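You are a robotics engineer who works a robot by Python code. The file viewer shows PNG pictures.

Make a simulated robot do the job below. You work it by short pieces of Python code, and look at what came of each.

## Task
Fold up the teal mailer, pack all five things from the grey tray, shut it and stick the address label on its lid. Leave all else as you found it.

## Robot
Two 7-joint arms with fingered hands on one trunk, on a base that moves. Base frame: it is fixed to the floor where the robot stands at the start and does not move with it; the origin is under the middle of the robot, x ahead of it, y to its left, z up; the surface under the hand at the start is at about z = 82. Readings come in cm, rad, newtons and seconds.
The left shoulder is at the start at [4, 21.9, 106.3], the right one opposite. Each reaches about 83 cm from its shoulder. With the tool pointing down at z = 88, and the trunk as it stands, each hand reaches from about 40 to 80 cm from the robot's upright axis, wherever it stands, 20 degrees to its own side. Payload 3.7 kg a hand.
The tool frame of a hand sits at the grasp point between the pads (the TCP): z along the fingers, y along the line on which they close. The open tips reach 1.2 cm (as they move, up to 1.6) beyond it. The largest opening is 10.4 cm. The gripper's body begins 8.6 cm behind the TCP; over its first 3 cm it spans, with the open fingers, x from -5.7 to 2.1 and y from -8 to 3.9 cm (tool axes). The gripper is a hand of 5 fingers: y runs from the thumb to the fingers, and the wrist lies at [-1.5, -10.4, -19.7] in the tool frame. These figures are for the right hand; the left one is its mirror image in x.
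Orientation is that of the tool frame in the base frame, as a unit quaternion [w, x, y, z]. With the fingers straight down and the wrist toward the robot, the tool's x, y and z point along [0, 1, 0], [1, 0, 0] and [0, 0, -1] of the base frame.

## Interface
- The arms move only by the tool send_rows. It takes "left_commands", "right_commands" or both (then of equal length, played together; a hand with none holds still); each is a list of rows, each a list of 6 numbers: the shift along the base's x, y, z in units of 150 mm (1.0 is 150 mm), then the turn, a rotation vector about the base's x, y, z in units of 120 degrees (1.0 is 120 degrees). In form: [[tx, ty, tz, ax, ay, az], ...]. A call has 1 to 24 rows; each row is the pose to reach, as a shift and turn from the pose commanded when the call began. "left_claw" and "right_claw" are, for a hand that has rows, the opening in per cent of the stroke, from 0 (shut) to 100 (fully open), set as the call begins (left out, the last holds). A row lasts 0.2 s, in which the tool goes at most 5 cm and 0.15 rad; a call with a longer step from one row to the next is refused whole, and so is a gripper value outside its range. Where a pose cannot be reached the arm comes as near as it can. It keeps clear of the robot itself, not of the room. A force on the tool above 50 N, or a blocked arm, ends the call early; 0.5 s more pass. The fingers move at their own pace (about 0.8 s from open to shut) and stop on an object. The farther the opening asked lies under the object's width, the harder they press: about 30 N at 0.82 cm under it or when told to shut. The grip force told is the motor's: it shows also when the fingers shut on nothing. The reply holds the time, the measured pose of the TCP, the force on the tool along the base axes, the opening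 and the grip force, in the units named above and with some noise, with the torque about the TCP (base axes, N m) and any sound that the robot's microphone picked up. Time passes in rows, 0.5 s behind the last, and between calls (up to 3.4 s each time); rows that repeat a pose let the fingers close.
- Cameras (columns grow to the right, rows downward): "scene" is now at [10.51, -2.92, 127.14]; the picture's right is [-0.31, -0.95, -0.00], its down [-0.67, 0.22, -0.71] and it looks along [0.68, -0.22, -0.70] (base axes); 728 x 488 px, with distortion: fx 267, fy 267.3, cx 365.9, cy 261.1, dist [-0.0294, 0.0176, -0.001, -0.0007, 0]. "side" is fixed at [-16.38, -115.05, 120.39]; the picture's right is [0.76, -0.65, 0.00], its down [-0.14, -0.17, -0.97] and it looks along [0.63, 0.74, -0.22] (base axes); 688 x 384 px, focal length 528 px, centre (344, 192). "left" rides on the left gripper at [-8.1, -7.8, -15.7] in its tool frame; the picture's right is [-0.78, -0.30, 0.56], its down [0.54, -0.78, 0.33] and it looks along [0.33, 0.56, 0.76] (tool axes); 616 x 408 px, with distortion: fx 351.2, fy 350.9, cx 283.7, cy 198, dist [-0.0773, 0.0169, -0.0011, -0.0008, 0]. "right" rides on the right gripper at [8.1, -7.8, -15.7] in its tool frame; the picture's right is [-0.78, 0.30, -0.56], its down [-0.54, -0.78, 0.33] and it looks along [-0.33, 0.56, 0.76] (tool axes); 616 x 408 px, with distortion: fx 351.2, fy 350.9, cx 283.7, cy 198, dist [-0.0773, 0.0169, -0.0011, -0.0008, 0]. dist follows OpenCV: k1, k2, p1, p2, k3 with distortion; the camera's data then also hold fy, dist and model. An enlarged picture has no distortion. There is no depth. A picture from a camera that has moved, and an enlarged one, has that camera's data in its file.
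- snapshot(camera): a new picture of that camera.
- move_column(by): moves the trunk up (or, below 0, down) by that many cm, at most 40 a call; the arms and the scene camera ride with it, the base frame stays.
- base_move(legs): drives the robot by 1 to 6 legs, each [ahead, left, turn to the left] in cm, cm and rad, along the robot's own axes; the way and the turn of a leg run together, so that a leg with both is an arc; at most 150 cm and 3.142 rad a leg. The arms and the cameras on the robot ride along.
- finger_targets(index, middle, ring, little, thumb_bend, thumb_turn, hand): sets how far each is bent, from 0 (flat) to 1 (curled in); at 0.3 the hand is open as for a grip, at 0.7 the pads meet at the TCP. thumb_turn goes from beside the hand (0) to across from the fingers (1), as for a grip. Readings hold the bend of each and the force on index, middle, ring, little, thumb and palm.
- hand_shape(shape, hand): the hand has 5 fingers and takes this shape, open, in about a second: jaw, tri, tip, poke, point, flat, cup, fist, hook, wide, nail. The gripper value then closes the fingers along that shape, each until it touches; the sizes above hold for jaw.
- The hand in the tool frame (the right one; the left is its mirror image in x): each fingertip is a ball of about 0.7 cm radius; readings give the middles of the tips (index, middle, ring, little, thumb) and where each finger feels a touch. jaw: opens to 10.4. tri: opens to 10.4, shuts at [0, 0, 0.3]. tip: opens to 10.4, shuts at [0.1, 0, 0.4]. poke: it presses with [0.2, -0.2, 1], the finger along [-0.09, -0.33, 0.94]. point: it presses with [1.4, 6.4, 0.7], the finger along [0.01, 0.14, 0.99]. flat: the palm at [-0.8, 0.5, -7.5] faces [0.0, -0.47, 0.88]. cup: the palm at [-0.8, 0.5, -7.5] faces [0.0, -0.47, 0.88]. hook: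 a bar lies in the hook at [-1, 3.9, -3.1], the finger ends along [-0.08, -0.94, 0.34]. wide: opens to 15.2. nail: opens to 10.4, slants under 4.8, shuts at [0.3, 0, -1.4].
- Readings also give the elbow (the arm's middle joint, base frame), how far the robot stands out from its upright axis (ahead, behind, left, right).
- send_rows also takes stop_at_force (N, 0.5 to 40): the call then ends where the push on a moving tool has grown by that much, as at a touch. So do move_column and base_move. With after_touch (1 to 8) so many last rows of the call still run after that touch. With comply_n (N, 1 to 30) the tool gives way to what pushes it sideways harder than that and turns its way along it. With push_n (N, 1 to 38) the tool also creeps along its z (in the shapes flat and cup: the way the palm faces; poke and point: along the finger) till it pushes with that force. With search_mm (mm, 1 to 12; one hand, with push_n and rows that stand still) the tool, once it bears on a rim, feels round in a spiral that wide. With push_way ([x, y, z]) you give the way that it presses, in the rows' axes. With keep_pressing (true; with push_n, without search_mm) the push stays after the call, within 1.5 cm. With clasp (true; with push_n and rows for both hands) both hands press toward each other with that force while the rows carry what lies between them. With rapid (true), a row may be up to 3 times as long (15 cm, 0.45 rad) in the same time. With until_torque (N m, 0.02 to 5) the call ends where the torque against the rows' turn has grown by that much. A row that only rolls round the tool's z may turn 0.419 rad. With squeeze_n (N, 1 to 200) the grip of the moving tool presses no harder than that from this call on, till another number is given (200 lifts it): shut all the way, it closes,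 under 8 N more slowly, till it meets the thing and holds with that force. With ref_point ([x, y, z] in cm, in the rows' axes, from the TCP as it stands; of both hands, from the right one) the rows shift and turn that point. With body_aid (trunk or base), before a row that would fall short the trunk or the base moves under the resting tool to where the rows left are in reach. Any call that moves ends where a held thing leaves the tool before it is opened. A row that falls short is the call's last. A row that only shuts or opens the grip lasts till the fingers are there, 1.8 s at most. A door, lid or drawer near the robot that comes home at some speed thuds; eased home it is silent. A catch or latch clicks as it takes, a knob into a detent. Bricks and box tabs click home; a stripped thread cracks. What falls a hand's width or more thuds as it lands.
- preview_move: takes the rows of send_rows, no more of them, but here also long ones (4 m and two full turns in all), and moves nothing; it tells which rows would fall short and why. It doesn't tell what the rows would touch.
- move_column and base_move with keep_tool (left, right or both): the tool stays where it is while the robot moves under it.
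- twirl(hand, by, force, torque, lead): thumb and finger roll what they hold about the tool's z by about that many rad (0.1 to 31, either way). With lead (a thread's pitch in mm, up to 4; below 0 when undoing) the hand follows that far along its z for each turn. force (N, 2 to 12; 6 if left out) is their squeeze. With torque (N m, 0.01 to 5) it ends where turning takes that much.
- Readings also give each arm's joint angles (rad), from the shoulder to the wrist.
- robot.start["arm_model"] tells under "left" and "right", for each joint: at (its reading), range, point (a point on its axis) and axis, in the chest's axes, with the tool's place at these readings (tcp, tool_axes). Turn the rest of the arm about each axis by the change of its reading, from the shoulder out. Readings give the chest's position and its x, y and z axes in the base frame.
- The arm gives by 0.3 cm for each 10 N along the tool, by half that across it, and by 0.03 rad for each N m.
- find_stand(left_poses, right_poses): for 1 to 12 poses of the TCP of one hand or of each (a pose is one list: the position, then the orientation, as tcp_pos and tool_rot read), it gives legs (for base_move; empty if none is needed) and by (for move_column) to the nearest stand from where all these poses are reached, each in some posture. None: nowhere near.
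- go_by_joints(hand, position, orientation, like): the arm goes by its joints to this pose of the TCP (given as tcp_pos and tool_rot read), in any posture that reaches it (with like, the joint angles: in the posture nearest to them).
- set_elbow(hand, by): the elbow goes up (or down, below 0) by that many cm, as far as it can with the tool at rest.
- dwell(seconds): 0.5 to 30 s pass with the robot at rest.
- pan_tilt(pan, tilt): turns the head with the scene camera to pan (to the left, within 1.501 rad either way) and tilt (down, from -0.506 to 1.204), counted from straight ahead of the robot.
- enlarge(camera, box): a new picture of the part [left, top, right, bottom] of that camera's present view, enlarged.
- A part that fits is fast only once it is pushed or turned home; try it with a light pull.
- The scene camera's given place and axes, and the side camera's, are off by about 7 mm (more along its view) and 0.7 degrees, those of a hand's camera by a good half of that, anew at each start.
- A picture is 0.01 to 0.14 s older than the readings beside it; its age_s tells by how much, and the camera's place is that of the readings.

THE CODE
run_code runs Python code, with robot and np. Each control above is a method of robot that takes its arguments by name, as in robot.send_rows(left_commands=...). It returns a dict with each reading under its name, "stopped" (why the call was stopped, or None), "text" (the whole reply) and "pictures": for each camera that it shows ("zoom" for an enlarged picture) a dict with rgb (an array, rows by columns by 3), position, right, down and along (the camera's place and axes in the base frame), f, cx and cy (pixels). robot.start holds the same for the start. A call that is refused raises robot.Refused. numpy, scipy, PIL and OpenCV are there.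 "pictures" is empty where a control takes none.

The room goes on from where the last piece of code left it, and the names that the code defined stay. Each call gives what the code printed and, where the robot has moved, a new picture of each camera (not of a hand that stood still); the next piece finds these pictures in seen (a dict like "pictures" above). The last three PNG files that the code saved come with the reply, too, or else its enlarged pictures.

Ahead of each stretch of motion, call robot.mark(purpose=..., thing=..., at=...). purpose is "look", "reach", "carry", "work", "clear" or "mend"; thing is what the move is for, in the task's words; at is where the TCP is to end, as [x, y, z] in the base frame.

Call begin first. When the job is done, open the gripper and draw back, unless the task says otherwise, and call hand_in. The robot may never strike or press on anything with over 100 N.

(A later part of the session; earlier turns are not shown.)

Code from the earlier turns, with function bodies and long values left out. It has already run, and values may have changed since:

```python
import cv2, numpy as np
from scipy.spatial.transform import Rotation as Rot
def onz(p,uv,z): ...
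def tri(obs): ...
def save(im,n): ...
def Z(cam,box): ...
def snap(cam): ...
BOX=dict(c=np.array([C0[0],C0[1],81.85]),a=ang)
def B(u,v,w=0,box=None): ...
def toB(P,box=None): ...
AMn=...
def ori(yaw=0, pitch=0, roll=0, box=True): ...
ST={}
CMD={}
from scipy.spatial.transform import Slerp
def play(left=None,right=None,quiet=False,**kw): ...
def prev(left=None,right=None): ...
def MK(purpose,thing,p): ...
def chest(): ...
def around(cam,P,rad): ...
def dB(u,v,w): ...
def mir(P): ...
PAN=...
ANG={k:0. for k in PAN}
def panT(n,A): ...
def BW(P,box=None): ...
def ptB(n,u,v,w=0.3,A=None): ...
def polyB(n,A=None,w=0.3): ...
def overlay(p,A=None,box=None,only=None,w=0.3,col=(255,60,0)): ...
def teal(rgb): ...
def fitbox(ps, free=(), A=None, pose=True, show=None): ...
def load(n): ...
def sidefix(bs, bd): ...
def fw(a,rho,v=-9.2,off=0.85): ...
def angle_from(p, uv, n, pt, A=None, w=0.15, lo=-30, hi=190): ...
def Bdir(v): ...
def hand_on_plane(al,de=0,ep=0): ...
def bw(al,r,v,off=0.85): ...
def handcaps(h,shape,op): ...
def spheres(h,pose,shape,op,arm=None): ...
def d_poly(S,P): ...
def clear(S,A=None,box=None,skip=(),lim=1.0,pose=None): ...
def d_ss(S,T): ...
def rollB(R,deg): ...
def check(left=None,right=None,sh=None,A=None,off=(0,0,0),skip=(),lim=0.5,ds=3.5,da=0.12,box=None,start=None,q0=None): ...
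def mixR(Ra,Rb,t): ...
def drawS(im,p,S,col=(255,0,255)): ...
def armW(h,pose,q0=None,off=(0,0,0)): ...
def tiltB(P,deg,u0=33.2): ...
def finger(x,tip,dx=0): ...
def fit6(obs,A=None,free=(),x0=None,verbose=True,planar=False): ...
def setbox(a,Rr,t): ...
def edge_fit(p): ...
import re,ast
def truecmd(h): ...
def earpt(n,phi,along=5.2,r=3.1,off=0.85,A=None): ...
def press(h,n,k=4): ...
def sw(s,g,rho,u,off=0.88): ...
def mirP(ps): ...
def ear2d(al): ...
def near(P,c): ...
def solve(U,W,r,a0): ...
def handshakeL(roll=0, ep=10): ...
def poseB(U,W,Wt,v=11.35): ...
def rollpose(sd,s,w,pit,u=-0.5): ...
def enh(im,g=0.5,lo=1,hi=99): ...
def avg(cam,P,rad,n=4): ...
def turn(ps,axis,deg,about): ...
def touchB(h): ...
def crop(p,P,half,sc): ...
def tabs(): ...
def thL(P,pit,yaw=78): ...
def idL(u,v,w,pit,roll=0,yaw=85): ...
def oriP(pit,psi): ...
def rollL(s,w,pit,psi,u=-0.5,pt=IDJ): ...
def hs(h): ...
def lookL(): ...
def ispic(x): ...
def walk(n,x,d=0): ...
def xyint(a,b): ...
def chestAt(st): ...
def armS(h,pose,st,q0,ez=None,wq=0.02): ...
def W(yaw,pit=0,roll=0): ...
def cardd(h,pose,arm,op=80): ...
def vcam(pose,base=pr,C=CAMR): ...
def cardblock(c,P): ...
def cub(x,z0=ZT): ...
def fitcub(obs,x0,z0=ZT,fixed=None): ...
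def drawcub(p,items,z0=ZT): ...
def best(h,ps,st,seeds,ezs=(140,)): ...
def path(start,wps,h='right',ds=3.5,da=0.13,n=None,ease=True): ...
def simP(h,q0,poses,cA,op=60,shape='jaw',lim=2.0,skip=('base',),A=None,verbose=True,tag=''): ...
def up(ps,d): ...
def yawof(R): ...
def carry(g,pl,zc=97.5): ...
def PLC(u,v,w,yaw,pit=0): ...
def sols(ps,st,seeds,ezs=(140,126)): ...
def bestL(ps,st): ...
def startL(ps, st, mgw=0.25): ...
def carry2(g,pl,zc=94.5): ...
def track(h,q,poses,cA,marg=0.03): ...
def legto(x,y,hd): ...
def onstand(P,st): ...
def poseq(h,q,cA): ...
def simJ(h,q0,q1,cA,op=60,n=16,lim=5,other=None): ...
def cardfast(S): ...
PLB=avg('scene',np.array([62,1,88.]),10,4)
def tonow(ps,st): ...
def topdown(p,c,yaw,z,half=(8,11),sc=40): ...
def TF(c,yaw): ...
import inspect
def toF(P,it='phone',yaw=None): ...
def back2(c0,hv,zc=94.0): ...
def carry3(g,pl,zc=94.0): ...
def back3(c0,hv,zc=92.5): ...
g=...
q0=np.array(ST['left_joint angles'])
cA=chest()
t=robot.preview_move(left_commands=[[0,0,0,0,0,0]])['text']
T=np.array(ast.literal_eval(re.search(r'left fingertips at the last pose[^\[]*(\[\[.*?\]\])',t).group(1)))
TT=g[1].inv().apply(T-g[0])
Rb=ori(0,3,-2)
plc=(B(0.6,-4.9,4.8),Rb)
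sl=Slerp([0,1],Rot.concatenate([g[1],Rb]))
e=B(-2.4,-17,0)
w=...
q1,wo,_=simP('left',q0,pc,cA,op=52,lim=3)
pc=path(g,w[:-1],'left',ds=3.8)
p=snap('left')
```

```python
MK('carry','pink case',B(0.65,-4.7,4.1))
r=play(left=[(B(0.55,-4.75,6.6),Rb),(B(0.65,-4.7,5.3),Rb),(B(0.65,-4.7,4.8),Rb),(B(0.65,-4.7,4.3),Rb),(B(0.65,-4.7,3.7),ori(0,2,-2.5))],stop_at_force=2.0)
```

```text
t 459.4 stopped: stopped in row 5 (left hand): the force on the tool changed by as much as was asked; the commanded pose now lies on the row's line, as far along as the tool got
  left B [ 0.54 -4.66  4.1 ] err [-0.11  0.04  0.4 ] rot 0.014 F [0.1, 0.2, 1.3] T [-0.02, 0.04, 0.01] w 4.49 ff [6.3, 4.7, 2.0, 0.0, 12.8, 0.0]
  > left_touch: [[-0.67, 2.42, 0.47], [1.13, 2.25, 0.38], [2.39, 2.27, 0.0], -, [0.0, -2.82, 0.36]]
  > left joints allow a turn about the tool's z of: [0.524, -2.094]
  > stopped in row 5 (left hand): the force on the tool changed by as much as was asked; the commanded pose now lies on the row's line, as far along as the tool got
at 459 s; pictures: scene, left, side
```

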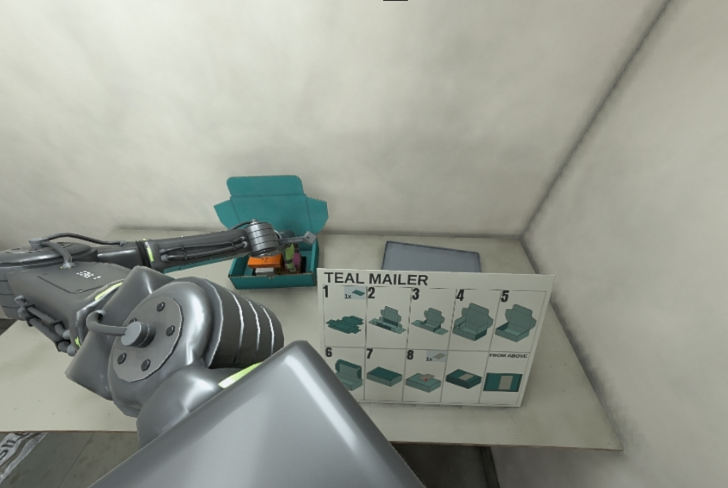

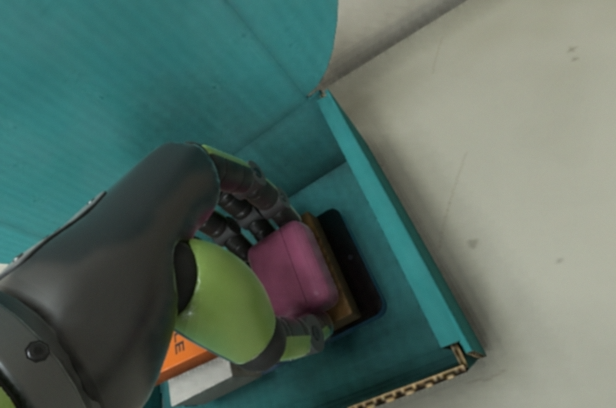

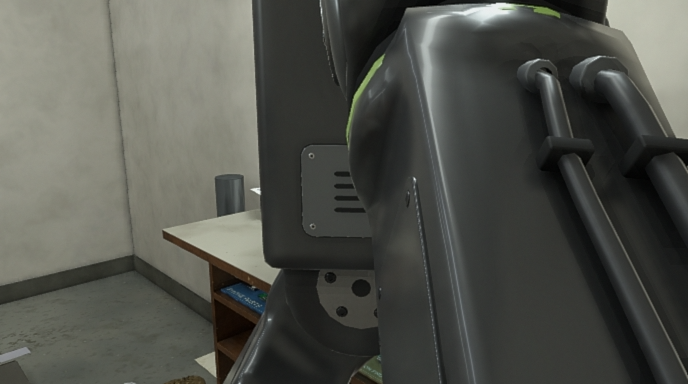

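```python
import linecache
ks=sorted([k for k in linecache.cache if re.fullmatch(r'code\d+',k)],key=lambda k:int(k[4:]))
print(len(ks),ks[:3],ks[-3:])
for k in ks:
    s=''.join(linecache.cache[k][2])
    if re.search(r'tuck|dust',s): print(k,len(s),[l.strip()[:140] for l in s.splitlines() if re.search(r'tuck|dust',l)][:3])
print(PAN)
for n in ['lid','tuck','dL']:
    A=dict(ANG); A.update(back=90,lid=0,tuck=0,dL=0); print(n,polyB(n,A).round(2).tolist())
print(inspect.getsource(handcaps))
print(AMn['left']['rg'].round(2).tolist(), AMn['right']['rg'].round(2).tolist())
```

```text
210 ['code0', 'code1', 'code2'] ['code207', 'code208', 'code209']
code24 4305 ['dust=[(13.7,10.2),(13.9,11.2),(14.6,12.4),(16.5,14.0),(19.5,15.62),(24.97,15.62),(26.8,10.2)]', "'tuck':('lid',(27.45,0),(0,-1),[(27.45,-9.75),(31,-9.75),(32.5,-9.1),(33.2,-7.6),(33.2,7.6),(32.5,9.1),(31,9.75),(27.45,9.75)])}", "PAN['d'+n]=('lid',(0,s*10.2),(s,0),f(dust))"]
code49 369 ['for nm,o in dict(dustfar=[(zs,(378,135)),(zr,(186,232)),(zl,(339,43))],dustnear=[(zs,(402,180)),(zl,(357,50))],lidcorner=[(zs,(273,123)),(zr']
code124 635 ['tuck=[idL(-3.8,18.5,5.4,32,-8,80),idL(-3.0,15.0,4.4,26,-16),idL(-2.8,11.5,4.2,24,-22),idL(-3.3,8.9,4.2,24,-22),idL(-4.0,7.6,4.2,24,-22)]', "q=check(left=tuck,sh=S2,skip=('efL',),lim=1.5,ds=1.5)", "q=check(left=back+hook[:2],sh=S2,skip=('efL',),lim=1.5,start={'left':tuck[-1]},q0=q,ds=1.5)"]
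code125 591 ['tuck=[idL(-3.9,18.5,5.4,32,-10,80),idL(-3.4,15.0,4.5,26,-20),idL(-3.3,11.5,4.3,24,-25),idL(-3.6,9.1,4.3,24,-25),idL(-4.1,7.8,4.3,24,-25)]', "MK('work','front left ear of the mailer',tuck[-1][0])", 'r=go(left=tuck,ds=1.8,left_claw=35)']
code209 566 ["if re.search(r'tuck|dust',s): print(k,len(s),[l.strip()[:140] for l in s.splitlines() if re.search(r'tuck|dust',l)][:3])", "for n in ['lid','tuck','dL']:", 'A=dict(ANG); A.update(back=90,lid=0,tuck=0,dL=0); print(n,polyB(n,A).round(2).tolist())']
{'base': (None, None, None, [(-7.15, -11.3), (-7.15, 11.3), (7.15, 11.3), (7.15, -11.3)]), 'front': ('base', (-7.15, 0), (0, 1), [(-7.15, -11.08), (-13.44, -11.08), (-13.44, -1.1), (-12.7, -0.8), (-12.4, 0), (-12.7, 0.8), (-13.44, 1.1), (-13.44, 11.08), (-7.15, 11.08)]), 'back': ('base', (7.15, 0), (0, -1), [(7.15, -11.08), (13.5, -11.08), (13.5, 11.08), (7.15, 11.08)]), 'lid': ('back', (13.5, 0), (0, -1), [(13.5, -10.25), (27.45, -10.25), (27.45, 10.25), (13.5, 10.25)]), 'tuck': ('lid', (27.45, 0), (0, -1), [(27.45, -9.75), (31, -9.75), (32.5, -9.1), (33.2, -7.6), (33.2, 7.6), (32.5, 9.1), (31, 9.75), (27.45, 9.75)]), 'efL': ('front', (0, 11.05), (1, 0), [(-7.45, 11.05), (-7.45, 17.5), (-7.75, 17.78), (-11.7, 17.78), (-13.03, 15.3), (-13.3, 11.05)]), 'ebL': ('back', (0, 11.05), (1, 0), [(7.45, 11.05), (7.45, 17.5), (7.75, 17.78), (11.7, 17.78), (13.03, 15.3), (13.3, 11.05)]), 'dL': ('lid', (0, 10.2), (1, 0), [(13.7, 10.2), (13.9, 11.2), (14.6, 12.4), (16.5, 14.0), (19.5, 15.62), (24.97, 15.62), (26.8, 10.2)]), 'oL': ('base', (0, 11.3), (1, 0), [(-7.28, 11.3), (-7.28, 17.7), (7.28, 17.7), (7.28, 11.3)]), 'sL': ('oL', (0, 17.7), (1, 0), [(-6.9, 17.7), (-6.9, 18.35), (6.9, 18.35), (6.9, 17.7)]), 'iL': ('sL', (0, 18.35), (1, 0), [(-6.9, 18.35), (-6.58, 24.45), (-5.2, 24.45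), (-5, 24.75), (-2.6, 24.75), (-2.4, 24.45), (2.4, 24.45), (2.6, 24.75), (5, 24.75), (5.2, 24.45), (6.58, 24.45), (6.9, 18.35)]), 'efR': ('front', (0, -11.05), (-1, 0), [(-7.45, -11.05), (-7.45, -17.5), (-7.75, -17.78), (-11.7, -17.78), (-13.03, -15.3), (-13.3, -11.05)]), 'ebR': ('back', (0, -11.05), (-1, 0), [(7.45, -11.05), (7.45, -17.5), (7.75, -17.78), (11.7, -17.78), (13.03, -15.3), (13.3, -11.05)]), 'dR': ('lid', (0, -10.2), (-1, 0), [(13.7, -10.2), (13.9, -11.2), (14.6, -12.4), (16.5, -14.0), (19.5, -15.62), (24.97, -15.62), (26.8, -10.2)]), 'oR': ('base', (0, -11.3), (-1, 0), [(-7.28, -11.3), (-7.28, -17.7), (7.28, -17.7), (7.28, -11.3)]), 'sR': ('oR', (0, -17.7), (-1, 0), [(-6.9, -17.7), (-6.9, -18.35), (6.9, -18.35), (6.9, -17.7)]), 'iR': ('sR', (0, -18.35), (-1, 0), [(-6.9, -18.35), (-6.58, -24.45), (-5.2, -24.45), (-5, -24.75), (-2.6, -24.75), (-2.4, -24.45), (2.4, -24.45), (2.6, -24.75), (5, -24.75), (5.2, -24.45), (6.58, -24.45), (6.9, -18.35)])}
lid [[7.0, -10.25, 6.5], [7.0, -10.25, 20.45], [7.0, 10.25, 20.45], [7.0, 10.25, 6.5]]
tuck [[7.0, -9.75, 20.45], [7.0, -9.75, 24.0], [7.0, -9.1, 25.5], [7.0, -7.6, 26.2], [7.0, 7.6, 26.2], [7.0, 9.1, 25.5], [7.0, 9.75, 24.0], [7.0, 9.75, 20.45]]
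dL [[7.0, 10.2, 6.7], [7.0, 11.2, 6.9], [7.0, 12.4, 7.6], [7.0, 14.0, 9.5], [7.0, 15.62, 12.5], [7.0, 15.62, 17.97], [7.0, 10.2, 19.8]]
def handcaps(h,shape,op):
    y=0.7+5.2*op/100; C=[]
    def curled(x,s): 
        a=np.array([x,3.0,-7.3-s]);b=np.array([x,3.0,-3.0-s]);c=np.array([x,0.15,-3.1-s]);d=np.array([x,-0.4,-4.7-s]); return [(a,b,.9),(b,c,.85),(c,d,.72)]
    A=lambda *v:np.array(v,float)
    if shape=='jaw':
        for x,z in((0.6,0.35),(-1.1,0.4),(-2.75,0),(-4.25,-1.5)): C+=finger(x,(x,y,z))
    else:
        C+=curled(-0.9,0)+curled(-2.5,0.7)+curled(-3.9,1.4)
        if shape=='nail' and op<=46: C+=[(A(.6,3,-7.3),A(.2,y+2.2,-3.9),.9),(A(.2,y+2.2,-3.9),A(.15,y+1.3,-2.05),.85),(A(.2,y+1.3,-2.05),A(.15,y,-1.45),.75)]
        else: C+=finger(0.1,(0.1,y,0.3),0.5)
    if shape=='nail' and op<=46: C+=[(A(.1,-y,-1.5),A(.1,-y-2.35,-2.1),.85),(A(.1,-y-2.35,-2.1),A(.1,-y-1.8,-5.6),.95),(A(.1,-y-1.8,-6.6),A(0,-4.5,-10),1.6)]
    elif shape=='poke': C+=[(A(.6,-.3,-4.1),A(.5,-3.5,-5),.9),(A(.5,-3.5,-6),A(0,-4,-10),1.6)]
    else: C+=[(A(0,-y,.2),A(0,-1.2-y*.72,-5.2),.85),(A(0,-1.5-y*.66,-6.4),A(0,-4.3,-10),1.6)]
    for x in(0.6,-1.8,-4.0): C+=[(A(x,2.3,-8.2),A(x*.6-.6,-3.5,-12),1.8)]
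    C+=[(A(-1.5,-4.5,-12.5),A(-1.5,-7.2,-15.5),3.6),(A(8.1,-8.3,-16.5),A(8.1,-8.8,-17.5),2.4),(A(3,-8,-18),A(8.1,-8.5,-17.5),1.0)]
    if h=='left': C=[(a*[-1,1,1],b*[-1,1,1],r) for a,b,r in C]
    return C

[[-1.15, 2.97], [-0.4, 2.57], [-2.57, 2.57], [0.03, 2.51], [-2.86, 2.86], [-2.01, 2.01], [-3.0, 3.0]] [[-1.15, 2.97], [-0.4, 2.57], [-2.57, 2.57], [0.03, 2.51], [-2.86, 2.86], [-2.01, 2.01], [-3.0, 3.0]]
at 459 s; pictures: none, as the robot has not moved
```

```python
HU,HW,LL=7.0,6.5,13.95
def eL(t): t=np.radians(t); return np.array([-np.sin(t),0,np.cos(t)])
def nL(t): t=np.radians(t); return np.array([-np.cos(t),0,-np.sin(t)])
H0=np.array([HU,0,HW])
def tuckP(th,ph,d,v=0,off=0): return H0+LL*eL(th)+d*eL(th+ph)-off*nL(th+ph)+[0,v,0]
def dustP(sg,th,al,s,d,off=0.85):
    a=np.radians(al); V=np.array([0,sg,0.])
    return H0+s*eL(th)+V*(10.2+d*np.cos(a))+d*np.sin(a)*nL(th)+off*(-nL(th)*np.cos(a)+V*np.sin(a))
def tipT(h,f,op):
    y=0.7+5.2*op/100; m=1 if h=='right' else -1
    return np.array({'i':[0.6*m,y,0.35],'m':[-1.1*m,y,0.4],'t':[0,-y-0.1,0.25],'c':[0,0,0.3]}[f])
def PB(h,f,op,b,yaw,pit,roll=0):
    R=ori(yaw,pit,roll); return (B(*b)-R.apply(tipT(h,f,op)),R)
def AA(th,ph=0,al=0):
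    a=dict(ANG); a.update(back=90,lid=th,tuck=ph,dL=al,dR=al); return a
def simA(h,q,items,cA,op,skip=('base',),lim=1.5,tag='',ds=3.0,start=None):
    # items: (pose, angles); the box angles of the target hold for the leg
    cur=start; outs=[]
    for k,(ps,A) in enumerate(items):
        pp=path(cur,[ps],h,ds=ds,ease=False) if cur is not None else [ps]
        q,_,mg0=simP(h,q,pp,cA,op=op,A=A,skip=skip,lim=lim,verbose=False)
        _,wo,mg=simP(h,q,[ps],cA,op=op,A=A,skip=skip,lim=lim,verbose=False)
        arm=poseq(h,q,cA); err=np.linalg.norm(arm[0][0]-ps[0]); ws=np.linalg.norm(arm[1][5]-arm[1][1])
        wo.pop('wall'); print(tag,k,'mg',mg0[:2],'err %.1f ws %.0f'%(err,ws),'el',arm[1][3].round(0),wo); cur=ps; outs.append(spheres(h,ps,'jaw',op,arm[1]))
    return q,cur,outs
BOXNOW=dict(BOX)
STF=(8,-28,0,123.3); cF=chestAt(STF)
# right arm: un-park and pinch the front wall
qR=np.array(ST['right_joint angles']); parkF=poseq('right',qR,cF)[0]; print(parkF[0],yawof(parkF[1]))
gw=(B(-7.45,-1,4.9),ori(0,0)); 
wp=[(np.array([25.,-60,84]),W(5,5)),(np.array([38.,-56,98]),W(6,8)),(gw[0]+[-4,0,8],ori(0,4)),up(gw,3.5),gw]
pR=path(parkF,wp,'right',ds=4.3)
q1,wo,mg=simP('right',qR,pR,cF,op=35,lim=2,tag='unpark'); print(q1.round(2))
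for i,(ps,q) in enumerate(zip(pR,track('right',qR,pR,cF))):
    S=spheres('right',ps,'jaw',35,poseq('right',q,cF)[1]); d=np.sqrt(np.maximum(33-S[:,0],0)**2+np.maximum(S[:,2]-81.85,0)**2+np.maximum(78-S[:,2],0)**2)-S[:,3]
    print(round(d.min(),1),end=' ')
```

```text
[ 19.47 -60.74  59.93] 10.821401680441884
unpark n 20 mg (0.03, 2, 19) err 6.6 dq 0.42 ez 107..133>133 {'card': (7.1, 19), 'wall': (19.0, 18), 'front': (1.5, (0.0, -3.0, 0.0), 18)}
[-1.12  2.54  0.34  1.59  0.9  -0.21  1.51]
10.7 8.0 5.8 4.3 3.7 4.4 4.7 6.7 9.6 12.3 14.7 14.2 13.7 13.2 12.7 12.3 11.8 9.3 5.7 3.8
at 459 s; pictures: none, as the robot has not moved
```

```python
qs0={h:np.array(robot.start[h+'_joint angles']) for h in('left','right')}; print(qs0)
def tabd(S): return float((np.sqrt(np.maximum(33-S[:,0],0)**2+np.maximum(S[:,2]-81.85,0)**2+np.maximum(78-S[:,2],0)**2)-S[:,3]).min())
hovW=(gw[0]+[-3,0,7],ori(0,5))
for ez in (96,100,104,108,112):
    q,mg,arm=armS('right',hovW,STF,qs0['right'],ez=ez,wq=0.004)
    tb=[round(tabd(spheres('right',*[poseq('right',(1-s)*qR+s*q,cF)[0]],'jaw',35,poseq('right',(1-s)*qR+s*q,cF)[1])),1) for s in np.linspace(0,1,11)]
    print(ez,q.round(2),mg,arm[3].round(0),tb); simJ('right',qR,q,cF,op=35)
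```

```text
{'left': array([ 1.61,  0.17, -0.98,  1.3 ,  0.86, -1.78,  0.87]), 'right': array([ 0.26,  1.9 ,  0.3 ,  2.2 ,  1.76, -1.31,  0.71])}
96 [ 0.54  0.47 -0.2   1.64  0.51 -1.34  0.1 ] 0.65 [ 28. -64. 100.] [12.6, 6.7, 0.8, -3.6, -3.6, -1.8, -1.5, -0.8, 1.5, 5.9, 10.6]
dev 11.0 {'card': (8.6, 15), 'table': (-21.2, 2), 'base': (3.4, (1.0, 4.0, -2.0), 11), 'front': (0.3, (1.0, 4.0, -2.0), 13), 'efR': (4.0, (-4.0, 5.0, -4.0), 12), 'oR': (4.3, (-4.0, 5.0, -4.0), 12), 'iR': (4.0, (-4.0, 5.0, -4.0), 12), 'sR': (4.0, (-4.0, 5.0, -4.0), 12)}
100 [ 0.55  0.52 -0.26  1.64  0.54 -1.31  0.15] 0.68 [ 28. -65. 101.] [12.6, 6.8, 1.1, -3.6, -3.6, -2.1, -1.6, -0.8, 1.1, 5.7, 10.6]
dev 11.1 {'card': (8.6, 15), 'table': (-21.3, 2), 'base': (3.5, (1.0, 5.0, -3.0), 11), 'front': (0.3, (1.0, 4.0, -2.0), 13), 'efR': (3.9, (-4.0, 5.0, -4.0), 12), 'oR': (4.1, (-4.0, 5.0, -4.0), 12), 'sR': (3.9, (-4.0, 5.0, -4.0), 12), 'iR': (3.9, (-4.0, 5.0, -4.0), 12)}
104 [ 0.63  0.69 -0.49  1.64  0.66 -1.2   0.32] 0.79 [ 28. -69. 104.] [12.6, 7.2, 1.9, -3.5, -3.6, -3.1, -1.6, -0.9, -0.1, 5.0, 10.6]
dev 11.7 {'card': (8.3, 15), 'table': (-21.6, 2), 'base': (3.6, (1.0, 4.0, -1.0), 12), 'front': (0.6, (1.0, 4.0, -2.0), 13), 'efR': (3.7, (-4.0, 5.0, -4.0), 12), 'oR': (4.0, (-4.0, 5.0, -4.0), 12), 'sR': (3.8, (-4.0, 4.0, -3.0), 13), 'iR': (3.8, (-4.0, 4.0, -3.0), 13)}
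108 [ 0.75  0.82 -0.73  1.64  0.75 -1.09  0.46] 0.85 [ 28. -72. 108.] [12.6, 7.5, 2.4, -2.9, -3.6, -3.6, -1.8, -0.9, -0.6, 4.7, 10.6]
dev 12.2 {'card': (7.2, 6), 'table': (-21.8, 2), 'base': (4.0, (1.0, 4.0, -2.0), 12), 'front': (0.7, (1.0, 5.0, -3.0), 13), 'efR': (3.6, (-4.0, 4.0, -3.0), 13), 'oR': (3.7, (-4.0, 5.0, -4.0), 13), 'sR': (3.5, (-4.0, 5.0, -4.0), 13), 'iR': (3.5, (-4.0, 5.0, -4.0), 13)}
112 [ 0.91  0.91 -0.99  1.64  0.81 -0.99  0.58] 0.85 [ 29. -74. 112.] [12.6, 7.8, 2.7, -2.6, -3.6, -3.6, -1.8, -0.9, -0.8, 4.6, 10.6]
dev 12.5 {'card': (6.0, 7), 'table': (-22.0, 2), 'base': (4.2, (1.0, 4.0, -2.0), 12), 'front': (0.8, (1.0, 5.0, -3.0), 13), 'efR': (3.4, (-4.0, 4.0, -3.0), 13), 'oR': (3.5, (-4.0, 5.0, -4.0), 13), 'sR': (3.3, (-4.0, 5.0, -4.0), 13), 'iR': (3.3, (-4.0, 5.0, -4.0), 13)}
at 459 s; pictures: none, as the robot has not moved
```

```python
import time
rng=np.random.default_rng(0); best=[]; t0=time.time()
lo,hi=AMn['right']['rg'].T
while time.time()-t0<40:
    w1=(np.array([rng.uniform(18,27),rng.uniform(-66,-45),rng.uniform(80,90)]),W(rng.uniform(-30,50),rng.uniform(-10,60),rng.uniform(-25,25)))
    w2=(np.array([rng.uniform(35,50),rng.uniform(-62,-42),rng.uniform(92,100)]),W(rng.uniform(-20,40),rng.uniform(0,60),rng.uniform(-25,25)))
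    pp=path(parkF,[w1,w2,hovW],'right',ds=4.5,da=0.14); qs=track('right',qR,pp,cF); Q=np.array(qs)
    mg=np.minimum(Q-lo,hi-Q).min(); arm=poseq('right',qs[-1],cF); 
    if np.linalg.norm(arm[0][0]-hovW[0])>0.3: continue
    best.append((arm[1][3][2]+0.5*len(pp),round(mg,2),len(pp),arm[1][3].round(0),w1,w2,qs[-1]))
best.sort(key=lambda x:x[0]); print(len(best))
for b in best[:8]: print(b[1],b[2],b[3],b[4][0].round(0),b[5][0].round(0),b[6].round(2))
```

```text
430
0.03 19 [ 30. -53.  97.] [ 21. -56.  83.] [ 40. -43.  97.] [ 0.53  0.09  0.19  1.64  0.21 -1.49 -0.29]
0.03 19 [ 30. -51.  97.] [ 23. -49.  82.] [ 36. -47.  99.] [ 0.55  0.02  0.26  1.64  0.15 -1.5  -0.36]
0.03 19 [ 29. -57.  98.] [ 25. -64.  84.] [ 38. -53. 100.] [ 0.52  0.22  0.06  1.64  0.32 -1.45 -0.16]
0.03 20 [ 30. -54.  97.] [ 19. -65.  83.] [ 35. -44.  94.] [ 0.53  0.11  0.17  1.64  0.23 -1.48 -0.27]
0.03 20 [ 30. -53.  97.] [ 21. -64.  82.] [ 42. -43.  99.] [ 0.54  0.08  0.21  1.64  0.2  -1.49 -0.31]
0.03 20 [ 30. -51.  97.] [ 21. -55.  87.] [ 40. -42.  97.] [ 0.55  0.03  0.25  1.64  0.16 -1.5  -0.35]
0.03 19 [ 29. -59.  98.] [ 25. -46.  81.] [ 42. -45.  98.] [ 0.52  0.29 -0.01  1.64  0.37 -1.42 -0.08]
0.03 20 [ 31. -49.  98.] [ 22. -58.  86.] [ 37. -44.  97.] [ 0.57 -0.05  0.34  1.64  0.09 -1.51 -0.45]
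at 459 s; pictures: none, as the robot has not moved
```

```python
def evalp(h,q0,pp,cA,op=35):
    qs=track(h,q0,pp,cA); Q=np.array([q0]+qs); lo,hi=AMn[h]['rg'].T
    tb=min(tabd(spheres(h,ps,'jaw',op,poseq(h,q,cA)[1])) for ps,q in zip(pp,qs))
    return Q,np.minimum(Q[1:]-lo,hi-Q[1:]).min(),np.abs(np.diff(Q,axis=0)).max(),np.abs(np.diff(Q,axis=0)).sum(),tb
good=[b for b in best if b[1]>=0.12]; print(len(good))
for b in good[:10]:
    pp=path(parkF,[b[4],b[5],hovW],'right',ds=4.5,da=0.14); Q,mg,dq,tot,tb=evalp('right',qR,pp,cF)
    print(b[1],b[2],b[3],'dq %.2f tot %.1f tb %.1f'%(dq,tot,tb),b[4][0].round(0),b[5][0].round(0),b[6].round(2))
b=best[0]; pp=path(parkF,[b[4],b[5],hovW],'right',ds=4.5,da=0.14); print(evalp('right',qR,pp,cF)[0].round(2))
```

```text
30
0.13 17 [ 29. -74. 111.] dq 0.53 tot 11.7 tb 1.9 [ 26. -60.  81.] [ 47. -58.  96.] [ 0.9   0.9  -0.97  1.64  0.81 -0.99  0.57]
0.14 20 [ 30. -75. 115.] dq 0.69 tot 14.7 tb 8.6 [ 19. -64.  87.] [ 37. -57.  96.] [ 1.08  0.96 -1.23  1.64  0.86 -0.9   0.68]
0.23 21 [ 30. -74. 114.] dq 0.30 tot 11.4 tb 5.5 [ 25. -58.  88.] [ 47. -53.  94.] [ 1.05  0.95 -1.2   1.64  0.85 -0.91  0.66]
0.14 20 [ 30. -75. 116.] dq 0.31 tot 10.8 tb 6.6 [ 25. -57.  90.] [ 46. -54.  96.] [ 1.16  0.97 -1.35  1.64  0.87 -0.86  0.72]
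0.14 18 [ 30. -75. 117.] dq 0.47 tot 10.7 tb 5.4 [ 23. -51.  83.] [ 38. -55.  94.] [ 1.24  0.98 -1.47  1.64  0.89 -0.82  0.77]
0.12 18 [ 30. -75. 118.] dq 0.45 tot 11.4 tb 6.2 [ 25. -54.  88.] [ 42. -51.  93.] [ 1.25  0.98 -1.48  1.64  0.89 -0.81  0.77]
0.15 18 [ 30. -75. 118.] dq 0.50 tot 12.4 tb 7.0 [ 21. -57.  84.] [ 35. -54.  94.] [ 1.26  0.98 -1.49  1.64  0.89 -0.81  0.77]
0.25 21 [ 30. -75. 116.] dq 0.32 tot 10.3 tb 3.0 [ 26. -45.  84.] [ 47. -61.  93.] [ 1.17  0.97 -1.37  1.64  0.88 -0.85  0.73]
0.2 19 [ 30. -75. 117.] dq 0.40 tot 10.8 tb 5.4 [ 26. -54.  89.] [ 43. -59.  95.] [ 1.24  0.98 -1.46  1.64  0.89 -0.82  0.76]
0.13 18 [ 30. -75. 118.] dq 0.47 tot 11.3 tb 5.3 [ 23. -63.  81.] [ 38. -53.  95.] [ 1.28  0.98 -1.52  1.64  0.89 -0.8   0.79]
[[ 0.12  1.05 -1.83  1.56 -1.12 -0.85  2.43]
 [ 0.12  1.11 -1.81  1.7  -1.04 -0.91  2.34]
 [ 0.11  1.18 -1.8   1.91 -0.93 -1.04  2.22]
 [ 0.1   1.24 -1.79  2.1  -0.85 -1.17  2.14]
 [ 0.09  1.29 -1.78  2.28 -0.8  -1.33  2.07]
 [ 0.07  1.31 -1.77  2.45 -0.76 -1.5   2.01]
 [ 0.03  1.26 -1.69  2.48 -0.74 -1.57  1.93]
 [-0.02  1.2  -1.51  2.48 -0.69 -1.52  1.7 ]
 [-0.14  1.1  -1.21  2.48 -0.6  -1.43  1.39]
 [-0.3   0.9  -0.82  2.48 -0.47 -1.33  0.94]
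 [-0.32  0.58 -0.54  2.48 -0.3  -1.31  0.39]
 [-0.21  0.3  -0.43  2.48 -0.17 -1.42 -0.05]
 [-0.06  0.12 -0.37  2.48 -0.1  -1.58 -0.35]
 [-0.01  0.08 -0.19  2.48  0.03 -1.65 -0.39]
 [ 0.06  0.07 -0.07  2.43  0.11 -1.68 -0.38]
 [ 0.16  0.07  0.01  2.28  0.16 -1.66 -0.36]
 [ 0.27  0.07  0.08  2.11  0.19 -1.62 -0.34]
 [ 0.37  0.07  0.13  1.93  0.21 -1.58 -0.32]
 [ 0.48  0.08  0.18  1.74  0.21 -1.52 -0.3 ]
 [ 0.53  0.09  0.19  1.64  0.21 -1.49 -0.29]]
at 459 s; pictures: none, as the robot has not moved
```

```python
def simRight(STF,bx,verbose=True,w1=(25,-58,88),w2=(45,-51,95),pmax=80):
    cF=chestAt(STF); BOX.update(BOXNOW)
    parkF=poseq('right',qR,cF)[0]; o=np.array([STF[0]-8,STF[1]+28,0])
    gw=(B(-7.45,7,4.9),ori(0,0)); hovW=(gw[0]+[-1.5,0,5.5],ori(0,4))
    pp=path(parkF,[(np.array(w1)+o,good[2][4][1]),(np.array(w2)+o,good[2][5][1]),hovW,gw],'right',ds=4.5,da=0.14)
    Q,mg,dq,tot,tb=evalp('right',qR,pp,cF); print('unpark mg %.2f dq %.2f tb %.1f'%(mg,dq,tb)); q,_,_=simP('right',qR,pp,cF,op=30)
    BOX.update(c=np.array([bx[0],bx[1],81.85]),a=0.0)
    g2=(B(-7.45,7,4.9),ori(0,0)); q,_,_=simP('right',q,path(gw,[g2],'right'),cF,op=0,skip=tuple(PAN),tag='drag')
    A0=AA(-4)
    it=[(up(g2,5),A0),(PB('right','c',35,(0,3,24),0,5),A0),(PB('right','c',35,(7,1,29),0,-3),A0),(PB('right','c',35,tuckP(-4,0,3.4,1),0,-4),A0)]
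    q,cur,_=simA('right',q,it,cF,35,tag='toTuck',start=g2)
    it=[(PB('right','c',0,tuckP(th,ph,3.4,1),0,pt),AA(th,ph)) for th,ph,pt in [(-8,25,12),(-12,55,35),(-14,85,58),(-14,115,pmax)]]
    q,cur,_=simA('right',q,it,cF,0,tag='crease',start=cur,skip=('base','tuck'))
    A1=AA(-7,60)
    it=[((cur[0]+dB(-5,-1,1),ori(0,pmax-8)),A1),(PB('right','i',100,(5,-17,21),8,30,10),A1),(PB('right','i',100,dustP(-1,-7,0,8.5,8,1.5),10,3,22),A1),(PB('right','i',100,dustP(-1,-7,0,8,4.3),10,0,22),A1)]
    q,cur,_=simA('right',q,it,cF,100,tag='toFlap',start=cur)
    it=[(PB('right','i',100,dustP(-1,th,al,8,d),yw,pt,22),AA(th,60,al)) for th,al,d,yw,pt in [(5,45,3.9,12,3),(8,98,3.2,15,5),(35,98,3.2,15,12),(57,98,3.2,15,18)]]
    q,cur,SF=simA('right',q,it,cF,100,tag='flap',start=cur)
    A2=AA(55,60,88)
    it=[((cur[0]+dB(0,-2.5,5),ori(12,20,15)),A2),(PB('right','t',55,(-11,-6,19),5,22),A2),(PB('right','t',55,tuckP(55,60,4,4,2.5),0,22),A2)]
    it+=[(PB('right','t',55,tuckP(th,ph,d,4,0.85),0,pt),AA(th,ph,88)) for th,ph,d,pt in [(55,60,4,22),(57,85,3.7,24),(61,106,3.3,26),(68,106,3.2,26)]]
    it+=[(PB('right','i',55,(-3.5,3,7.3),0,20),AA(90,91,88))]
    q,cur,SF2=simA('right',q,it,cF,55,tag='tuck',start=cur); print(q.round(2))
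    BOX.update(BOXNOW)
simRight((8,-28,0,123.3),(56,-28))
```

```text
unpark mg 0.18 dq 0.27 tb 3.8
 n 22 mg (0.18, 4, 11) err 0.0 dq 0.27 ez 102..114>108 {'card': (10.4, 21), 'wall': (20.1, 21), 'front': (0.9, (-1.0, 2.0, 0.0), 20)}
drag n 11 mg (0.3, 6, 10) err 0.0 dq 0.10 ez 101..108>101 {'card': (11.4, 0), 'wall': (21.8, 0)}
toTuck 0 mg (0.17, 6) err 0.0 ws 40 el [ 36. -50. 103.] {'card': (18.8, 0)}
toTuck 1 mg (0.07, 6) err 0.0 ws 40 el [ 41. -52. 110.] {'card': (17.4, 0)}
toTuck 2 mg (0.09, 6) err 0.0 ws 48 el [ 43. -51. 116.] {'card': (18.7, 0)}
toTuck 3 mg (0.19, 6) err 0.0 ws 48 el [ 42. -51. 113.] {'card': (18.1, 0)}
crease 0 mg (0.27, 6) err 0.0 ws 43 el [ 41. -54. 111.] {'card': (16.0, 0)}
crease 1 mg (0.36, 6) err 0.0 ws 39 el [ 38. -56. 107.] {'card': (14.2, 0)}
crease 2 mg (0.48, 6) err 0.0 ws 40 el [ 36. -57. 104.] {'card': (13.9, 0)}
crease 3 mg (0.5, 6) err 0.0 ws 47 el [ 35. -56. 102.] {'card': (15.0, 0)}
toFlap 0 mg (0.45, 6) err 0.0 ws 40 el [ 33. -59. 102.] {'tuck': (1.3, (-1.0, 6.0, 0.0), 0), 'card': (14.0, 0)}
toFlap 1 mg (0.19, 4) err 0.0 ws 28 el [ 24. -78. 115.] {'card': (18.2, 0)}
toFlap 2 mg (0.27, 4) err 0.0 ws 40 el [ 28. -77. 119.] {'card': (10.4, 0)}
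toFlap 3 mg (0.66, 4) err 0.0 ws 40 el [ 30. -75. 119.] {'dR': (-0.9, (1.0, 5.0, -2.0), 0), 'card': (12.5, 0)}
flap 0 mg (0.46, 4) err 0.0 ws 35 el [ 28. -77. 119.] {'dR': (-0.1, (1.0, 6.0, 0.0), 0), 'card': (15.3, 0)}
flap 1 mg (0.4, 4) err 0.0 ws 34 el [ 28. -76. 118.] {'dR': (0.0, (1.0, 6.0, 0.0), 0), 'card': (16.7, 0)}
flap 2 mg (0.3, 4) err 0.0 ws 31 el [ 25. -77. 114.] {'dR': (-0.0, (1.0, 6.0, 0.0), 0), 'card': (18.1, 0)}
flap 3 mg (0.31, 4) err 0.0 ws 32 el [ 23. -77. 111.] {'efR': (1.4, (-1.0, 6.0, 0.0), 0), 'dR': (-0.0, (1.0, 6.0, 0.0), 0), 'oR': (0.3, (-1.0, 6.0, 0.0), 0), 'sR': (0.3, (-1.0, 6.0, 0.0), 0), 'iR': (0.5, (1.0, 6.0, 0.0), 0), 'card': (18.4, 0)}
tuck 0 mg (0.16, 4) err 0.0 ws 27 el [ 23. -78. 114.] {'card': (20.9, 0)}
tuck 1 mg (0.04, 4) err 0.0 ws 24 el [ 37. -65. 110.] {'card': (12.1, 0)}
tuck 2 mg (0.1, 6) err 0.0 ws 34 el [ 39. -54. 108.] {'card': (15.9, 0)}
tuck 3 mg (0.14, 6) err 0.0 ws 35 el [ 39. -54. 107.] {'tuck': (-0.0, (0.0, -4.0, 0.0), 0), 'card': (15.6, 0)}
tuck 4 mg (0.2, 6) err 0.0 ws 36 el [ 38. -54. 107.] {'lid': (1.4, (-1.0, 4.0, 0.0), 0), 'tuck': (-0.0, (0.0, -4.0, 0.0), 0), 'card': (15.4, 0)}
tuck 5 mg (0.24, 6) err 0.0 ws 37 el [ 38. -55. 106.] {'lid': (1.5, (-1.0, 4.0, 0.0), 0), 'tuck': (-0.1, (0.0, -4.0, 0.0), 0), 'card': (15.3, 0)}
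tuck 6 mg (0.26, 6) err 0.0 ws 37 el [ 38. -55. 105.] {'front': (1.3, (0.0, -4.0, 0.0), 0), 'lid': (1.0, (-1.0, 4.0, 0.0), 0), 'tuck': (-0.1, (0.0, -4.0, 0.0), 0), 'card': (15.4, 0)}
tuck 7 mg (0.27, 6) err 0.0 ws 37 el [ 36. -56. 104.] {'lid': (-0.1, (-1.0, 4.0, 0.0), 0), 'card': (14.6, 0)}
[ 0.89  0.27 -1.67  1.99 -0.13 -1.73  1.65]
at 459 s; pictures: none, as the robot has not moved
```

```python
src=inspect.getsource(simRight).replace("'i',100","'i',55").replace("cF,100,","cF,55,").replace("(-11,-6,19),5,22","(-9,-5,19),5,22"); exec(src)
simRight((4,-28,0,123.3),(56,-28),w1=(27,-58,88),w2=(47,-51,95))
print('LEFT')
STF=(4,-28,0,123.3); cF=chestAt(STF); cA=chest(); qL=np.array(ST['left_joint angles']); c0=CMD['left']
for ride in [(np.array([61.,-55,101]),W(8,12)),(np.array([64.,-58,103]),W(-10,12)),(np.array([66.,-62,105]),W(-25,10))]:
    pp=path(c0,[up(c0,4.8),(B(-3,-4.6,13),ori(0,5)),ride],'left',ds=4); q,_,_=simP('left',qL,pp,cA,op=55,lim=2); ps,arm=poseq('left',q,cF); print(q.round(2),ps[0].round(0),round(yawof(ps[1])),arm[3].round(0))
```

```text
unpark mg 0.21 dq 0.27 tb 3.8
 n 22 mg (0.21, 4, 11) err 0.0 dq 0.27 ez 103..115>109 {'card': (12.1, 21), 'wall': (20.1, 21), 'front': (0.9, (-1.0, 2.0, 0.0), 20)}
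drag n 11 mg (0.39, 6, 10) err 0.0 dq 0.12 ez 102..109>102 {'card': (13.1, 0), 'wall': (21.8, 0)}
toTuck 0 mg (0.28, 6) err 0.0 ws 42 el [ 33. -51. 104.] {'card': (20.5, 0)}
toTuck 1 mg (0.2, 6) err 0.0 ws 43 el [ 37. -52. 112.] {'card': (19.4, 0)}
toTuck 2 mg (0.22, 6) err 0.0 ws 51 el [ 39. -50. 118.] {'card': (21.8, 0)}
toTuck 3 mg (0.32, 6) err 0.0 ws 52 el [ 39. -50. 115.] {'card': (21.3, 0)}
crease 0 mg (0.4, 6) err 0.0 ws 47 el [ 38. -53. 113.] {'card': (18.8, 0)}
crease 1 mg (0.48, 6) err 0.0 ws 42 el [ 35. -56. 109.] {'card': (16.9, 0)}
crease 2 mg (0.6, 6) err 0.0 ws 43 el [ 33. -57. 105.] {'card': (16.7, 0)}
crease 3 mg (0.58, 6) err 0.0 ws 49 el [ 32. -55. 103.] {'card': (18.0, 0)}
toFlap 0 mg (0.53, 6) err 0.0 ws 43 el [ 30. -58. 103.] {'tuck': (0.2, (-1.0, 4.0, 0.0), 0), 'card': (16.7, 0)}
toFlap 1 mg (0.37, 4) err 0.0 ws 34 el [ 23. -76. 115.] {'card': (18.2, 0)}
toFlap 2 mg (0.48, 4) err 0.0 ws 46 el [ 28. -74. 120.] {'card': (9.9, 0)}
toFlap 3 mg (0.94, 3) err 0.0 ws 46 el [ 30. -72. 120.] {'dR': (-0.2, (1.0, 4.0, 0.0), 0), 'card': (12.3, 0)}
flap 0 mg (0.71, 4) err 0.0 ws 41 el [ 28. -74. 119.] {'dR': (-0.1, (1.0, 4.0, 0.0), 0), 'card': (14.8, 0)}
flap 1 mg (0.64, 4) err 0.0 ws 40 el [ 28. -74. 119.] {'lid': (1.3, (1.0, 5.0, -3.0), 0), 'dR': (0.0, (1.0, 4.0, 0.0), 0), 'card': (16.4, 0)}
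flap 2 mg (0.51, 4) err 0.0 ws 36 el [ 25. -75. 115.] {'lid': (0.8, (1.0, 5.0, -3.0), 0), 'dR': (-0.0, (1.0, 4.0, 0.0), 0), 'card': (17.7, 0)}
flap 3 mg (0.5, 4) err 0.0 ws 36 el [ 23. -75. 111.] {'front': (0.3, (-0.0, -4.0, 0.0), 0), 'lid': (0.7, (1.0, 5.0, -3.0), 0), 'efR': (0.3, (-0.0, -4.0, 0.0), 0), 'dR': (-0.0, (1.0, 4.0, 0.0), 0), 'oR': (0.2, (-0.0, -4.0, 0.0), 0), 'sR': (0.3, (-1.0, 4.0, 0.0), 0), 'iR': (0.5, (1.0, 4.0, 0.0), 0), 'card': (18.1, 0)}
tuck 0 mg (0.35, 4) err 0.0 ws 32 el [ 22. -76. 114.] {'card': (20.5, 0)}
tuck 1 mg (0.24, 4) err 0.0 ws 30 el [ 34. -65. 113.] {'card': (15.7, 0)}
tuck 2 mg (0.22, 6) err 0.0 ws 37 el [ 36. -55. 110.] {'card': (17.8, 0)}
tuck 3 mg (0.27, 6) err 0.0 ws 37 el [ 36. -55. 110.] {'tuck': (-0.0, (0.0, -4.0, 0.0), 0), 'card': (17.6, 0)}
tuck 4 mg (0.32, 6) err 0.0 ws 38 el [ 36. -55. 109.] {'lid': (1.4, (-1.0, 4.0, 0.0), 0), 'tuck': (-0.0, (0.0, -4.0, 0.0), 0), 'card': (17.6, 0)}
tuck 5 mg (0.36, 6) err 0.0 ws 39 el [ 35. -55. 108.] {'lid': (1.5, (-1.0, 4.0, 0.0), 0), 'tuck': (-0.1, (0.0, -4.0, 0.0), 0), 'card': (17.5, 0)}
tuck 6 mg (0.37, 6) err 0.0 ws 40 el [ 35. -55. 108.] {'front': (1.3, (0.0, -4.0, 0.0), 0), 'lid': (1.0, (-1.0, 4.0, 0.0), 0), 'tuck': (-0.1, (0.0, -4.0, 0.0), 0), 'card': (17.6, 0)}
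tuck 7 mg (0.38, 6) err 0.0 ws 39 el [ 34. -56. 106.] {'lid': (-0.1, (-1.0, 4.0, 0.0), 0), 'card': (16.9, 0)}
[ 0.98  0.27 -1.67  1.89 -0.04 -1.62  1.67]
LEFT
 n 8 mg (0.03, 2, 7) err 5.4 dq 0.54 ez 116..139>139 {'back': (1.9, (1.0, 4.0, -1.0), 0), 'lid': (1.2, (-1.0, 5.0, -3.0), 0), 'card': (4.8, 4), 'wall': (11.2, 0)}
[ 0.84  2.54 -1.83  2.48 -0.1  -0.62  2.16] [17. 27. 99.] 54 [-11.  14. 140.]
 n 7 mg (0.03, 2, 6) err 2.4 dq 1.50 ez 116..147>147 {'back': (1.9, (1.0, 4.0, -1.0), 0), 'lid': (1.2, (-1.0, 5.0, -3.0), 0), 'card': (5.6, 3), 'wall': (11.2, 0)}
[ 0.27  2.54 -1.57  2.48 -0.84 -0.61  2.88] [ 22.  24. 102.] 31 [  1.  14. 147.]
 n 8 mg (0.03, 4, 7) err 0.1 dq 0.19 ez 116..124>124 {'back': (2.0, (1.0, 4.0, -1.0), 0), 'lid': (1.2, (-1.0, 5.0, -3.0), 0), 'card': (6.0, 3), 'wall': (11.2, 0)}
[ 1.52  2.53 -1.59  2.48  1.21 -0.75  0.47] [ 25.  21. 105.] 21 [-17.  14. 124.]
at 459 s; pictures: none, as the robot has not moved
```

```python
sd=snap('side'); sc=snap('scene')
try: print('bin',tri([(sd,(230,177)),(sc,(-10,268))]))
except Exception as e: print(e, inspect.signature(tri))
print(onz(sd,(230,177),82),onz(sd,(230,177),95),onz(sd,(230,177),60))
z=Z('scene',[0,200,180,340]); save(enh(z['rgb']),'a.png')
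for rideB,ypr in [((-2.5,-4,15),(0,5,0)),((-3,-6,16),(-20,0,0))]:
    ride=(B(*rideB),ori(*ypr))
    pp=path(c0,[up(c0,4.8),ride],'left',ds=4); q,_,_=simP('left',qL,pp,cA,op=55,lim=2); ps,arm=poseq('left',q,cF); print(q.round(2),ps[0].round(0),round(yawof(ps[1])),arm[3].round(0))
    for mid in [(np.array([45.,18,101]),W(20,5,-5)),(np.array([50.,20,101]),W(10,5,-10))]:
        rdy=(np.array([52.,-2,102]),W(-10,5,-20))
        q2,_,_=simP('left',q,path(ps,[mid,rdy],'left',ds=3),cF,op=55,lim=2,skip=tuple(PAN)); print('   ',q2.round(2),poseq('left',q2,cF)[1][3].round(0))
```

```text
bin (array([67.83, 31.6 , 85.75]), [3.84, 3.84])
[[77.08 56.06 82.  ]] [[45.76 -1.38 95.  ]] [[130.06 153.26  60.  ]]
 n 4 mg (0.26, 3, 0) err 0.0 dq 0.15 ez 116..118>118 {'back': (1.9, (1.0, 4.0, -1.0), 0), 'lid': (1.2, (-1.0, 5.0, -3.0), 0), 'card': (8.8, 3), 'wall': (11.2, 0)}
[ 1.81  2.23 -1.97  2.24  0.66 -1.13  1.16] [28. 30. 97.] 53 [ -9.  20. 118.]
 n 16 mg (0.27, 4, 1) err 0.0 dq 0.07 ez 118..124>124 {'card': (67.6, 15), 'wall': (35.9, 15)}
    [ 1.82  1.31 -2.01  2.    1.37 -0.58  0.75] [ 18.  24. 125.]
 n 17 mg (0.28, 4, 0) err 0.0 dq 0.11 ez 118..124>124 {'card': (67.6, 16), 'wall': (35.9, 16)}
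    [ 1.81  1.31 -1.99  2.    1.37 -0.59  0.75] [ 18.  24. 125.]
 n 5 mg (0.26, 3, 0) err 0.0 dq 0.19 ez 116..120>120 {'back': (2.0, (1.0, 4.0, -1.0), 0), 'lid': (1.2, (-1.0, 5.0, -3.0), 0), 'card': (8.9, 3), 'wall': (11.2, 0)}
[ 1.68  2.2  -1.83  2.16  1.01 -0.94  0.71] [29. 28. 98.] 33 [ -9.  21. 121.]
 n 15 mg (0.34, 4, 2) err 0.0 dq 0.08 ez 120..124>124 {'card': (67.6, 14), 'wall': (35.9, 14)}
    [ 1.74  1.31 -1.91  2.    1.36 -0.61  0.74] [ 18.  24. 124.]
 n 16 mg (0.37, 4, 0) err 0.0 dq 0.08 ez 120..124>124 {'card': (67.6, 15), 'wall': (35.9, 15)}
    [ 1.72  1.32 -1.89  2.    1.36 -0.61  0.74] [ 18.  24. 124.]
at 459 s; pictures: a.png
```

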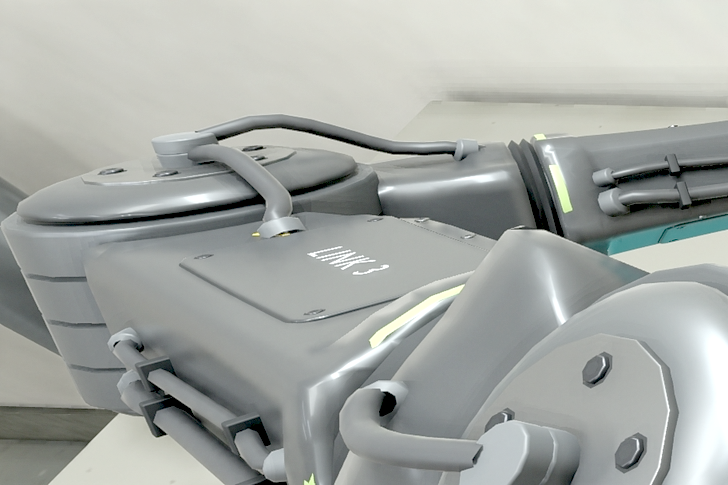

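```python
ride=(B(-3.5,-4,14.5),ori(-8,4,0))
pp=[c0,up(c0,0.3)]+path(up(c0,0.3),[(up(c0,4.8)[0]+dB(-0.4,0,0),c0[1]),ride],'left',ds=3)
q,wo,mg=simP('left',qL,pp,cA,op=55,lim=2)
# sweep of the drive
leg=legto(4,-28,0); x0,y0,h0=ST['robot x, y, heading']; worst=99
for s in np.linspace(0,1,21):
    th=leg[2]*s; Vm=np.eye(2) if s==0 else np.array([[np.sin(th),-(1-np.cos(th))],[1-np.cos(th),np.sin(th)]])/th
    d=Rot.from_euler('z',h0).apply(np.r_[Vm@np.array(leg[:2])*s,0]); cs=chestAt((x0+d[0],y0+d[1],np.degrees(h0+th),123.3))
    ps,arm=poseq('left',q,cs); o=clear(spheres('left',ps,'jaw',55,arm),None,None,('base',),5,ps)
    pr,ar=poseq('right',qR,cs); SR=spheres('right',pr,'jaw',40,ar)
    if s<0.36 or s==1: print(round(s,2),(x0+d[0]).round(1),ps[0].round(0),o,round(tabd(SR),1))
MK('clear','pink case',ride[0])
r=play(left=pp,left_claw=55)
PK=snap('left'); save(enh(around('scene',B(0,0,8),20)['rgb']),'a.png')
```

```text
n 7 mg (0.16, 3, 0) err 0.0 dq 0.12 ez 116..119>119 {'back': (1.4, (1.0, 5.0, -3.0), 0), 'lid': (1.2, (-1.0, 5.0, -3.0), 1), 'card': (7.7, 6), 'wall': (11.2, 0)}
0.0 16.2 [ 73. -58.  96.] {'lid': (4.3, (4.0, 5.0, -4.0)), 'tuck': (4.4, (4.0, 5.0, -4.0)), 'card': 7.6, 'table': 13.2} 29.8
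0.05 16.7 [ 73. -53.  96.] {'lid': (4.3, (4.0, 5.0, -4.0)), 'tuck': (4.5, (4.0, 5.0, -4.0)), 'card': 10.5, 'table': 13.2} 28.2
0.1 17.0 [ 72. -48.  96.] {'lid': (4.5, (4.0, 5.0, -4.0)), 'tuck': (4.7, (4.0, 5.0, -4.0)), 'dL': (4.6, (4.0, 5.0, -4.0)), 'card': 14.1, 'table': 13.2} 26.7
0.15 17.2 [ 71. -43.  96.] {'dL': (5.0, (3.0, 5.0, -3.0)), 'card': 18.0, 'table': 13.2} 25.2
0.2 17.3 [ 70. -38.  96.] {'card': 22.1, 'table': 13.2} 23.9
0.25 17.2 [ 69. -34.  96.] {'card': 26.4, 'table': 13.2} 22.7
0.3 17.1 [ 67. -29.  96.] {'card': 30.6, 'table': 13.2} 21.6
0.35 16.9 [ 66. -24.  96.] {'card': 33.7, 'table': 13.2} 20.6
1.0 4.0 [28. 29. 96.] {'card': 76.1, 'table': 99} 15.8
t 461.9 stopped: None
  left B [-3.39 -3.94 14.64] err [0.11 0.06 0.14] rot 0.007 F [-0.4, 0.4, 0.5] T [0.0, 0.02, 0.0] w 5.72 ff [0.0, 0.0, 0.1, 0.0, 0.0, 0.0]
  > left joints allow a turn about the tool's z of: [0.524, -1.92]
at 462 s; pictures: scene, left, side, a.png
```

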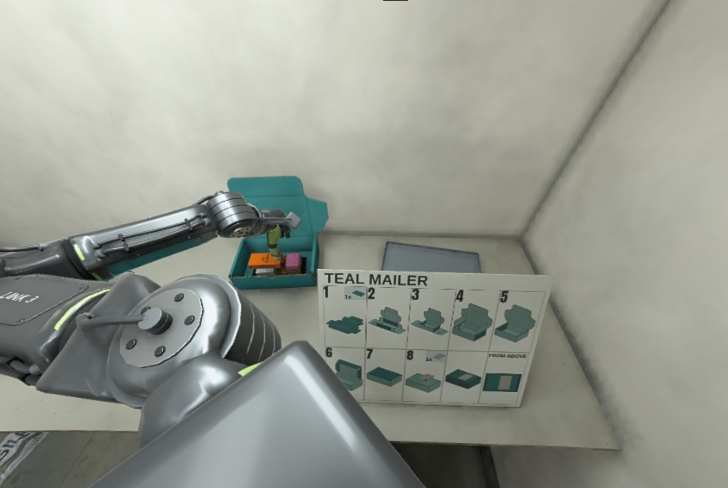

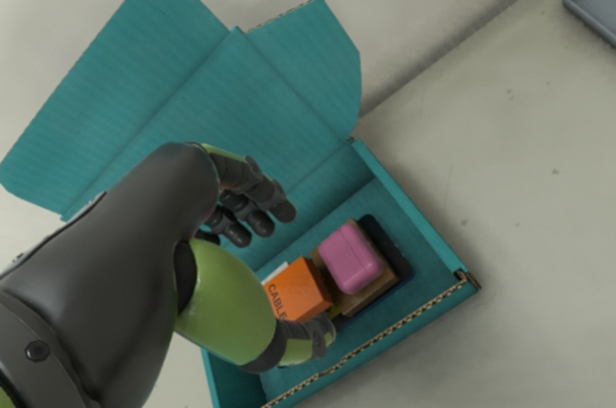

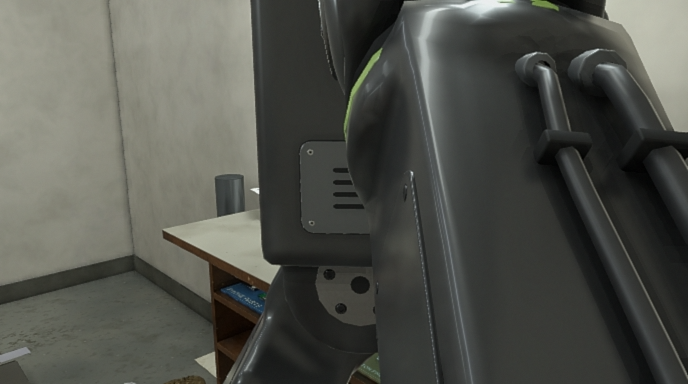

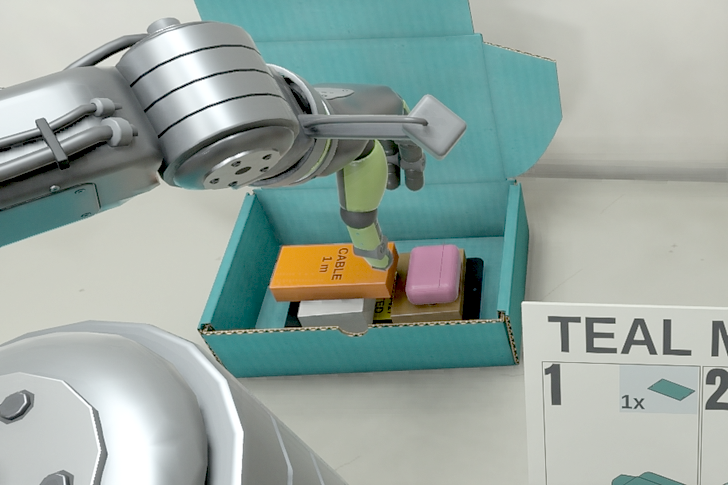

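```python
z=Z('scene',[318,335,435,413]); save(enh(z['rgb']),'a.png')
z=Z('scene',[400,335,535,415]); save(enh(z['rgb']),'b.png')
save(PLB['rgb'],'c.png')
```

```text
at 462 s; pictures: a.png, b.png, c.png
```

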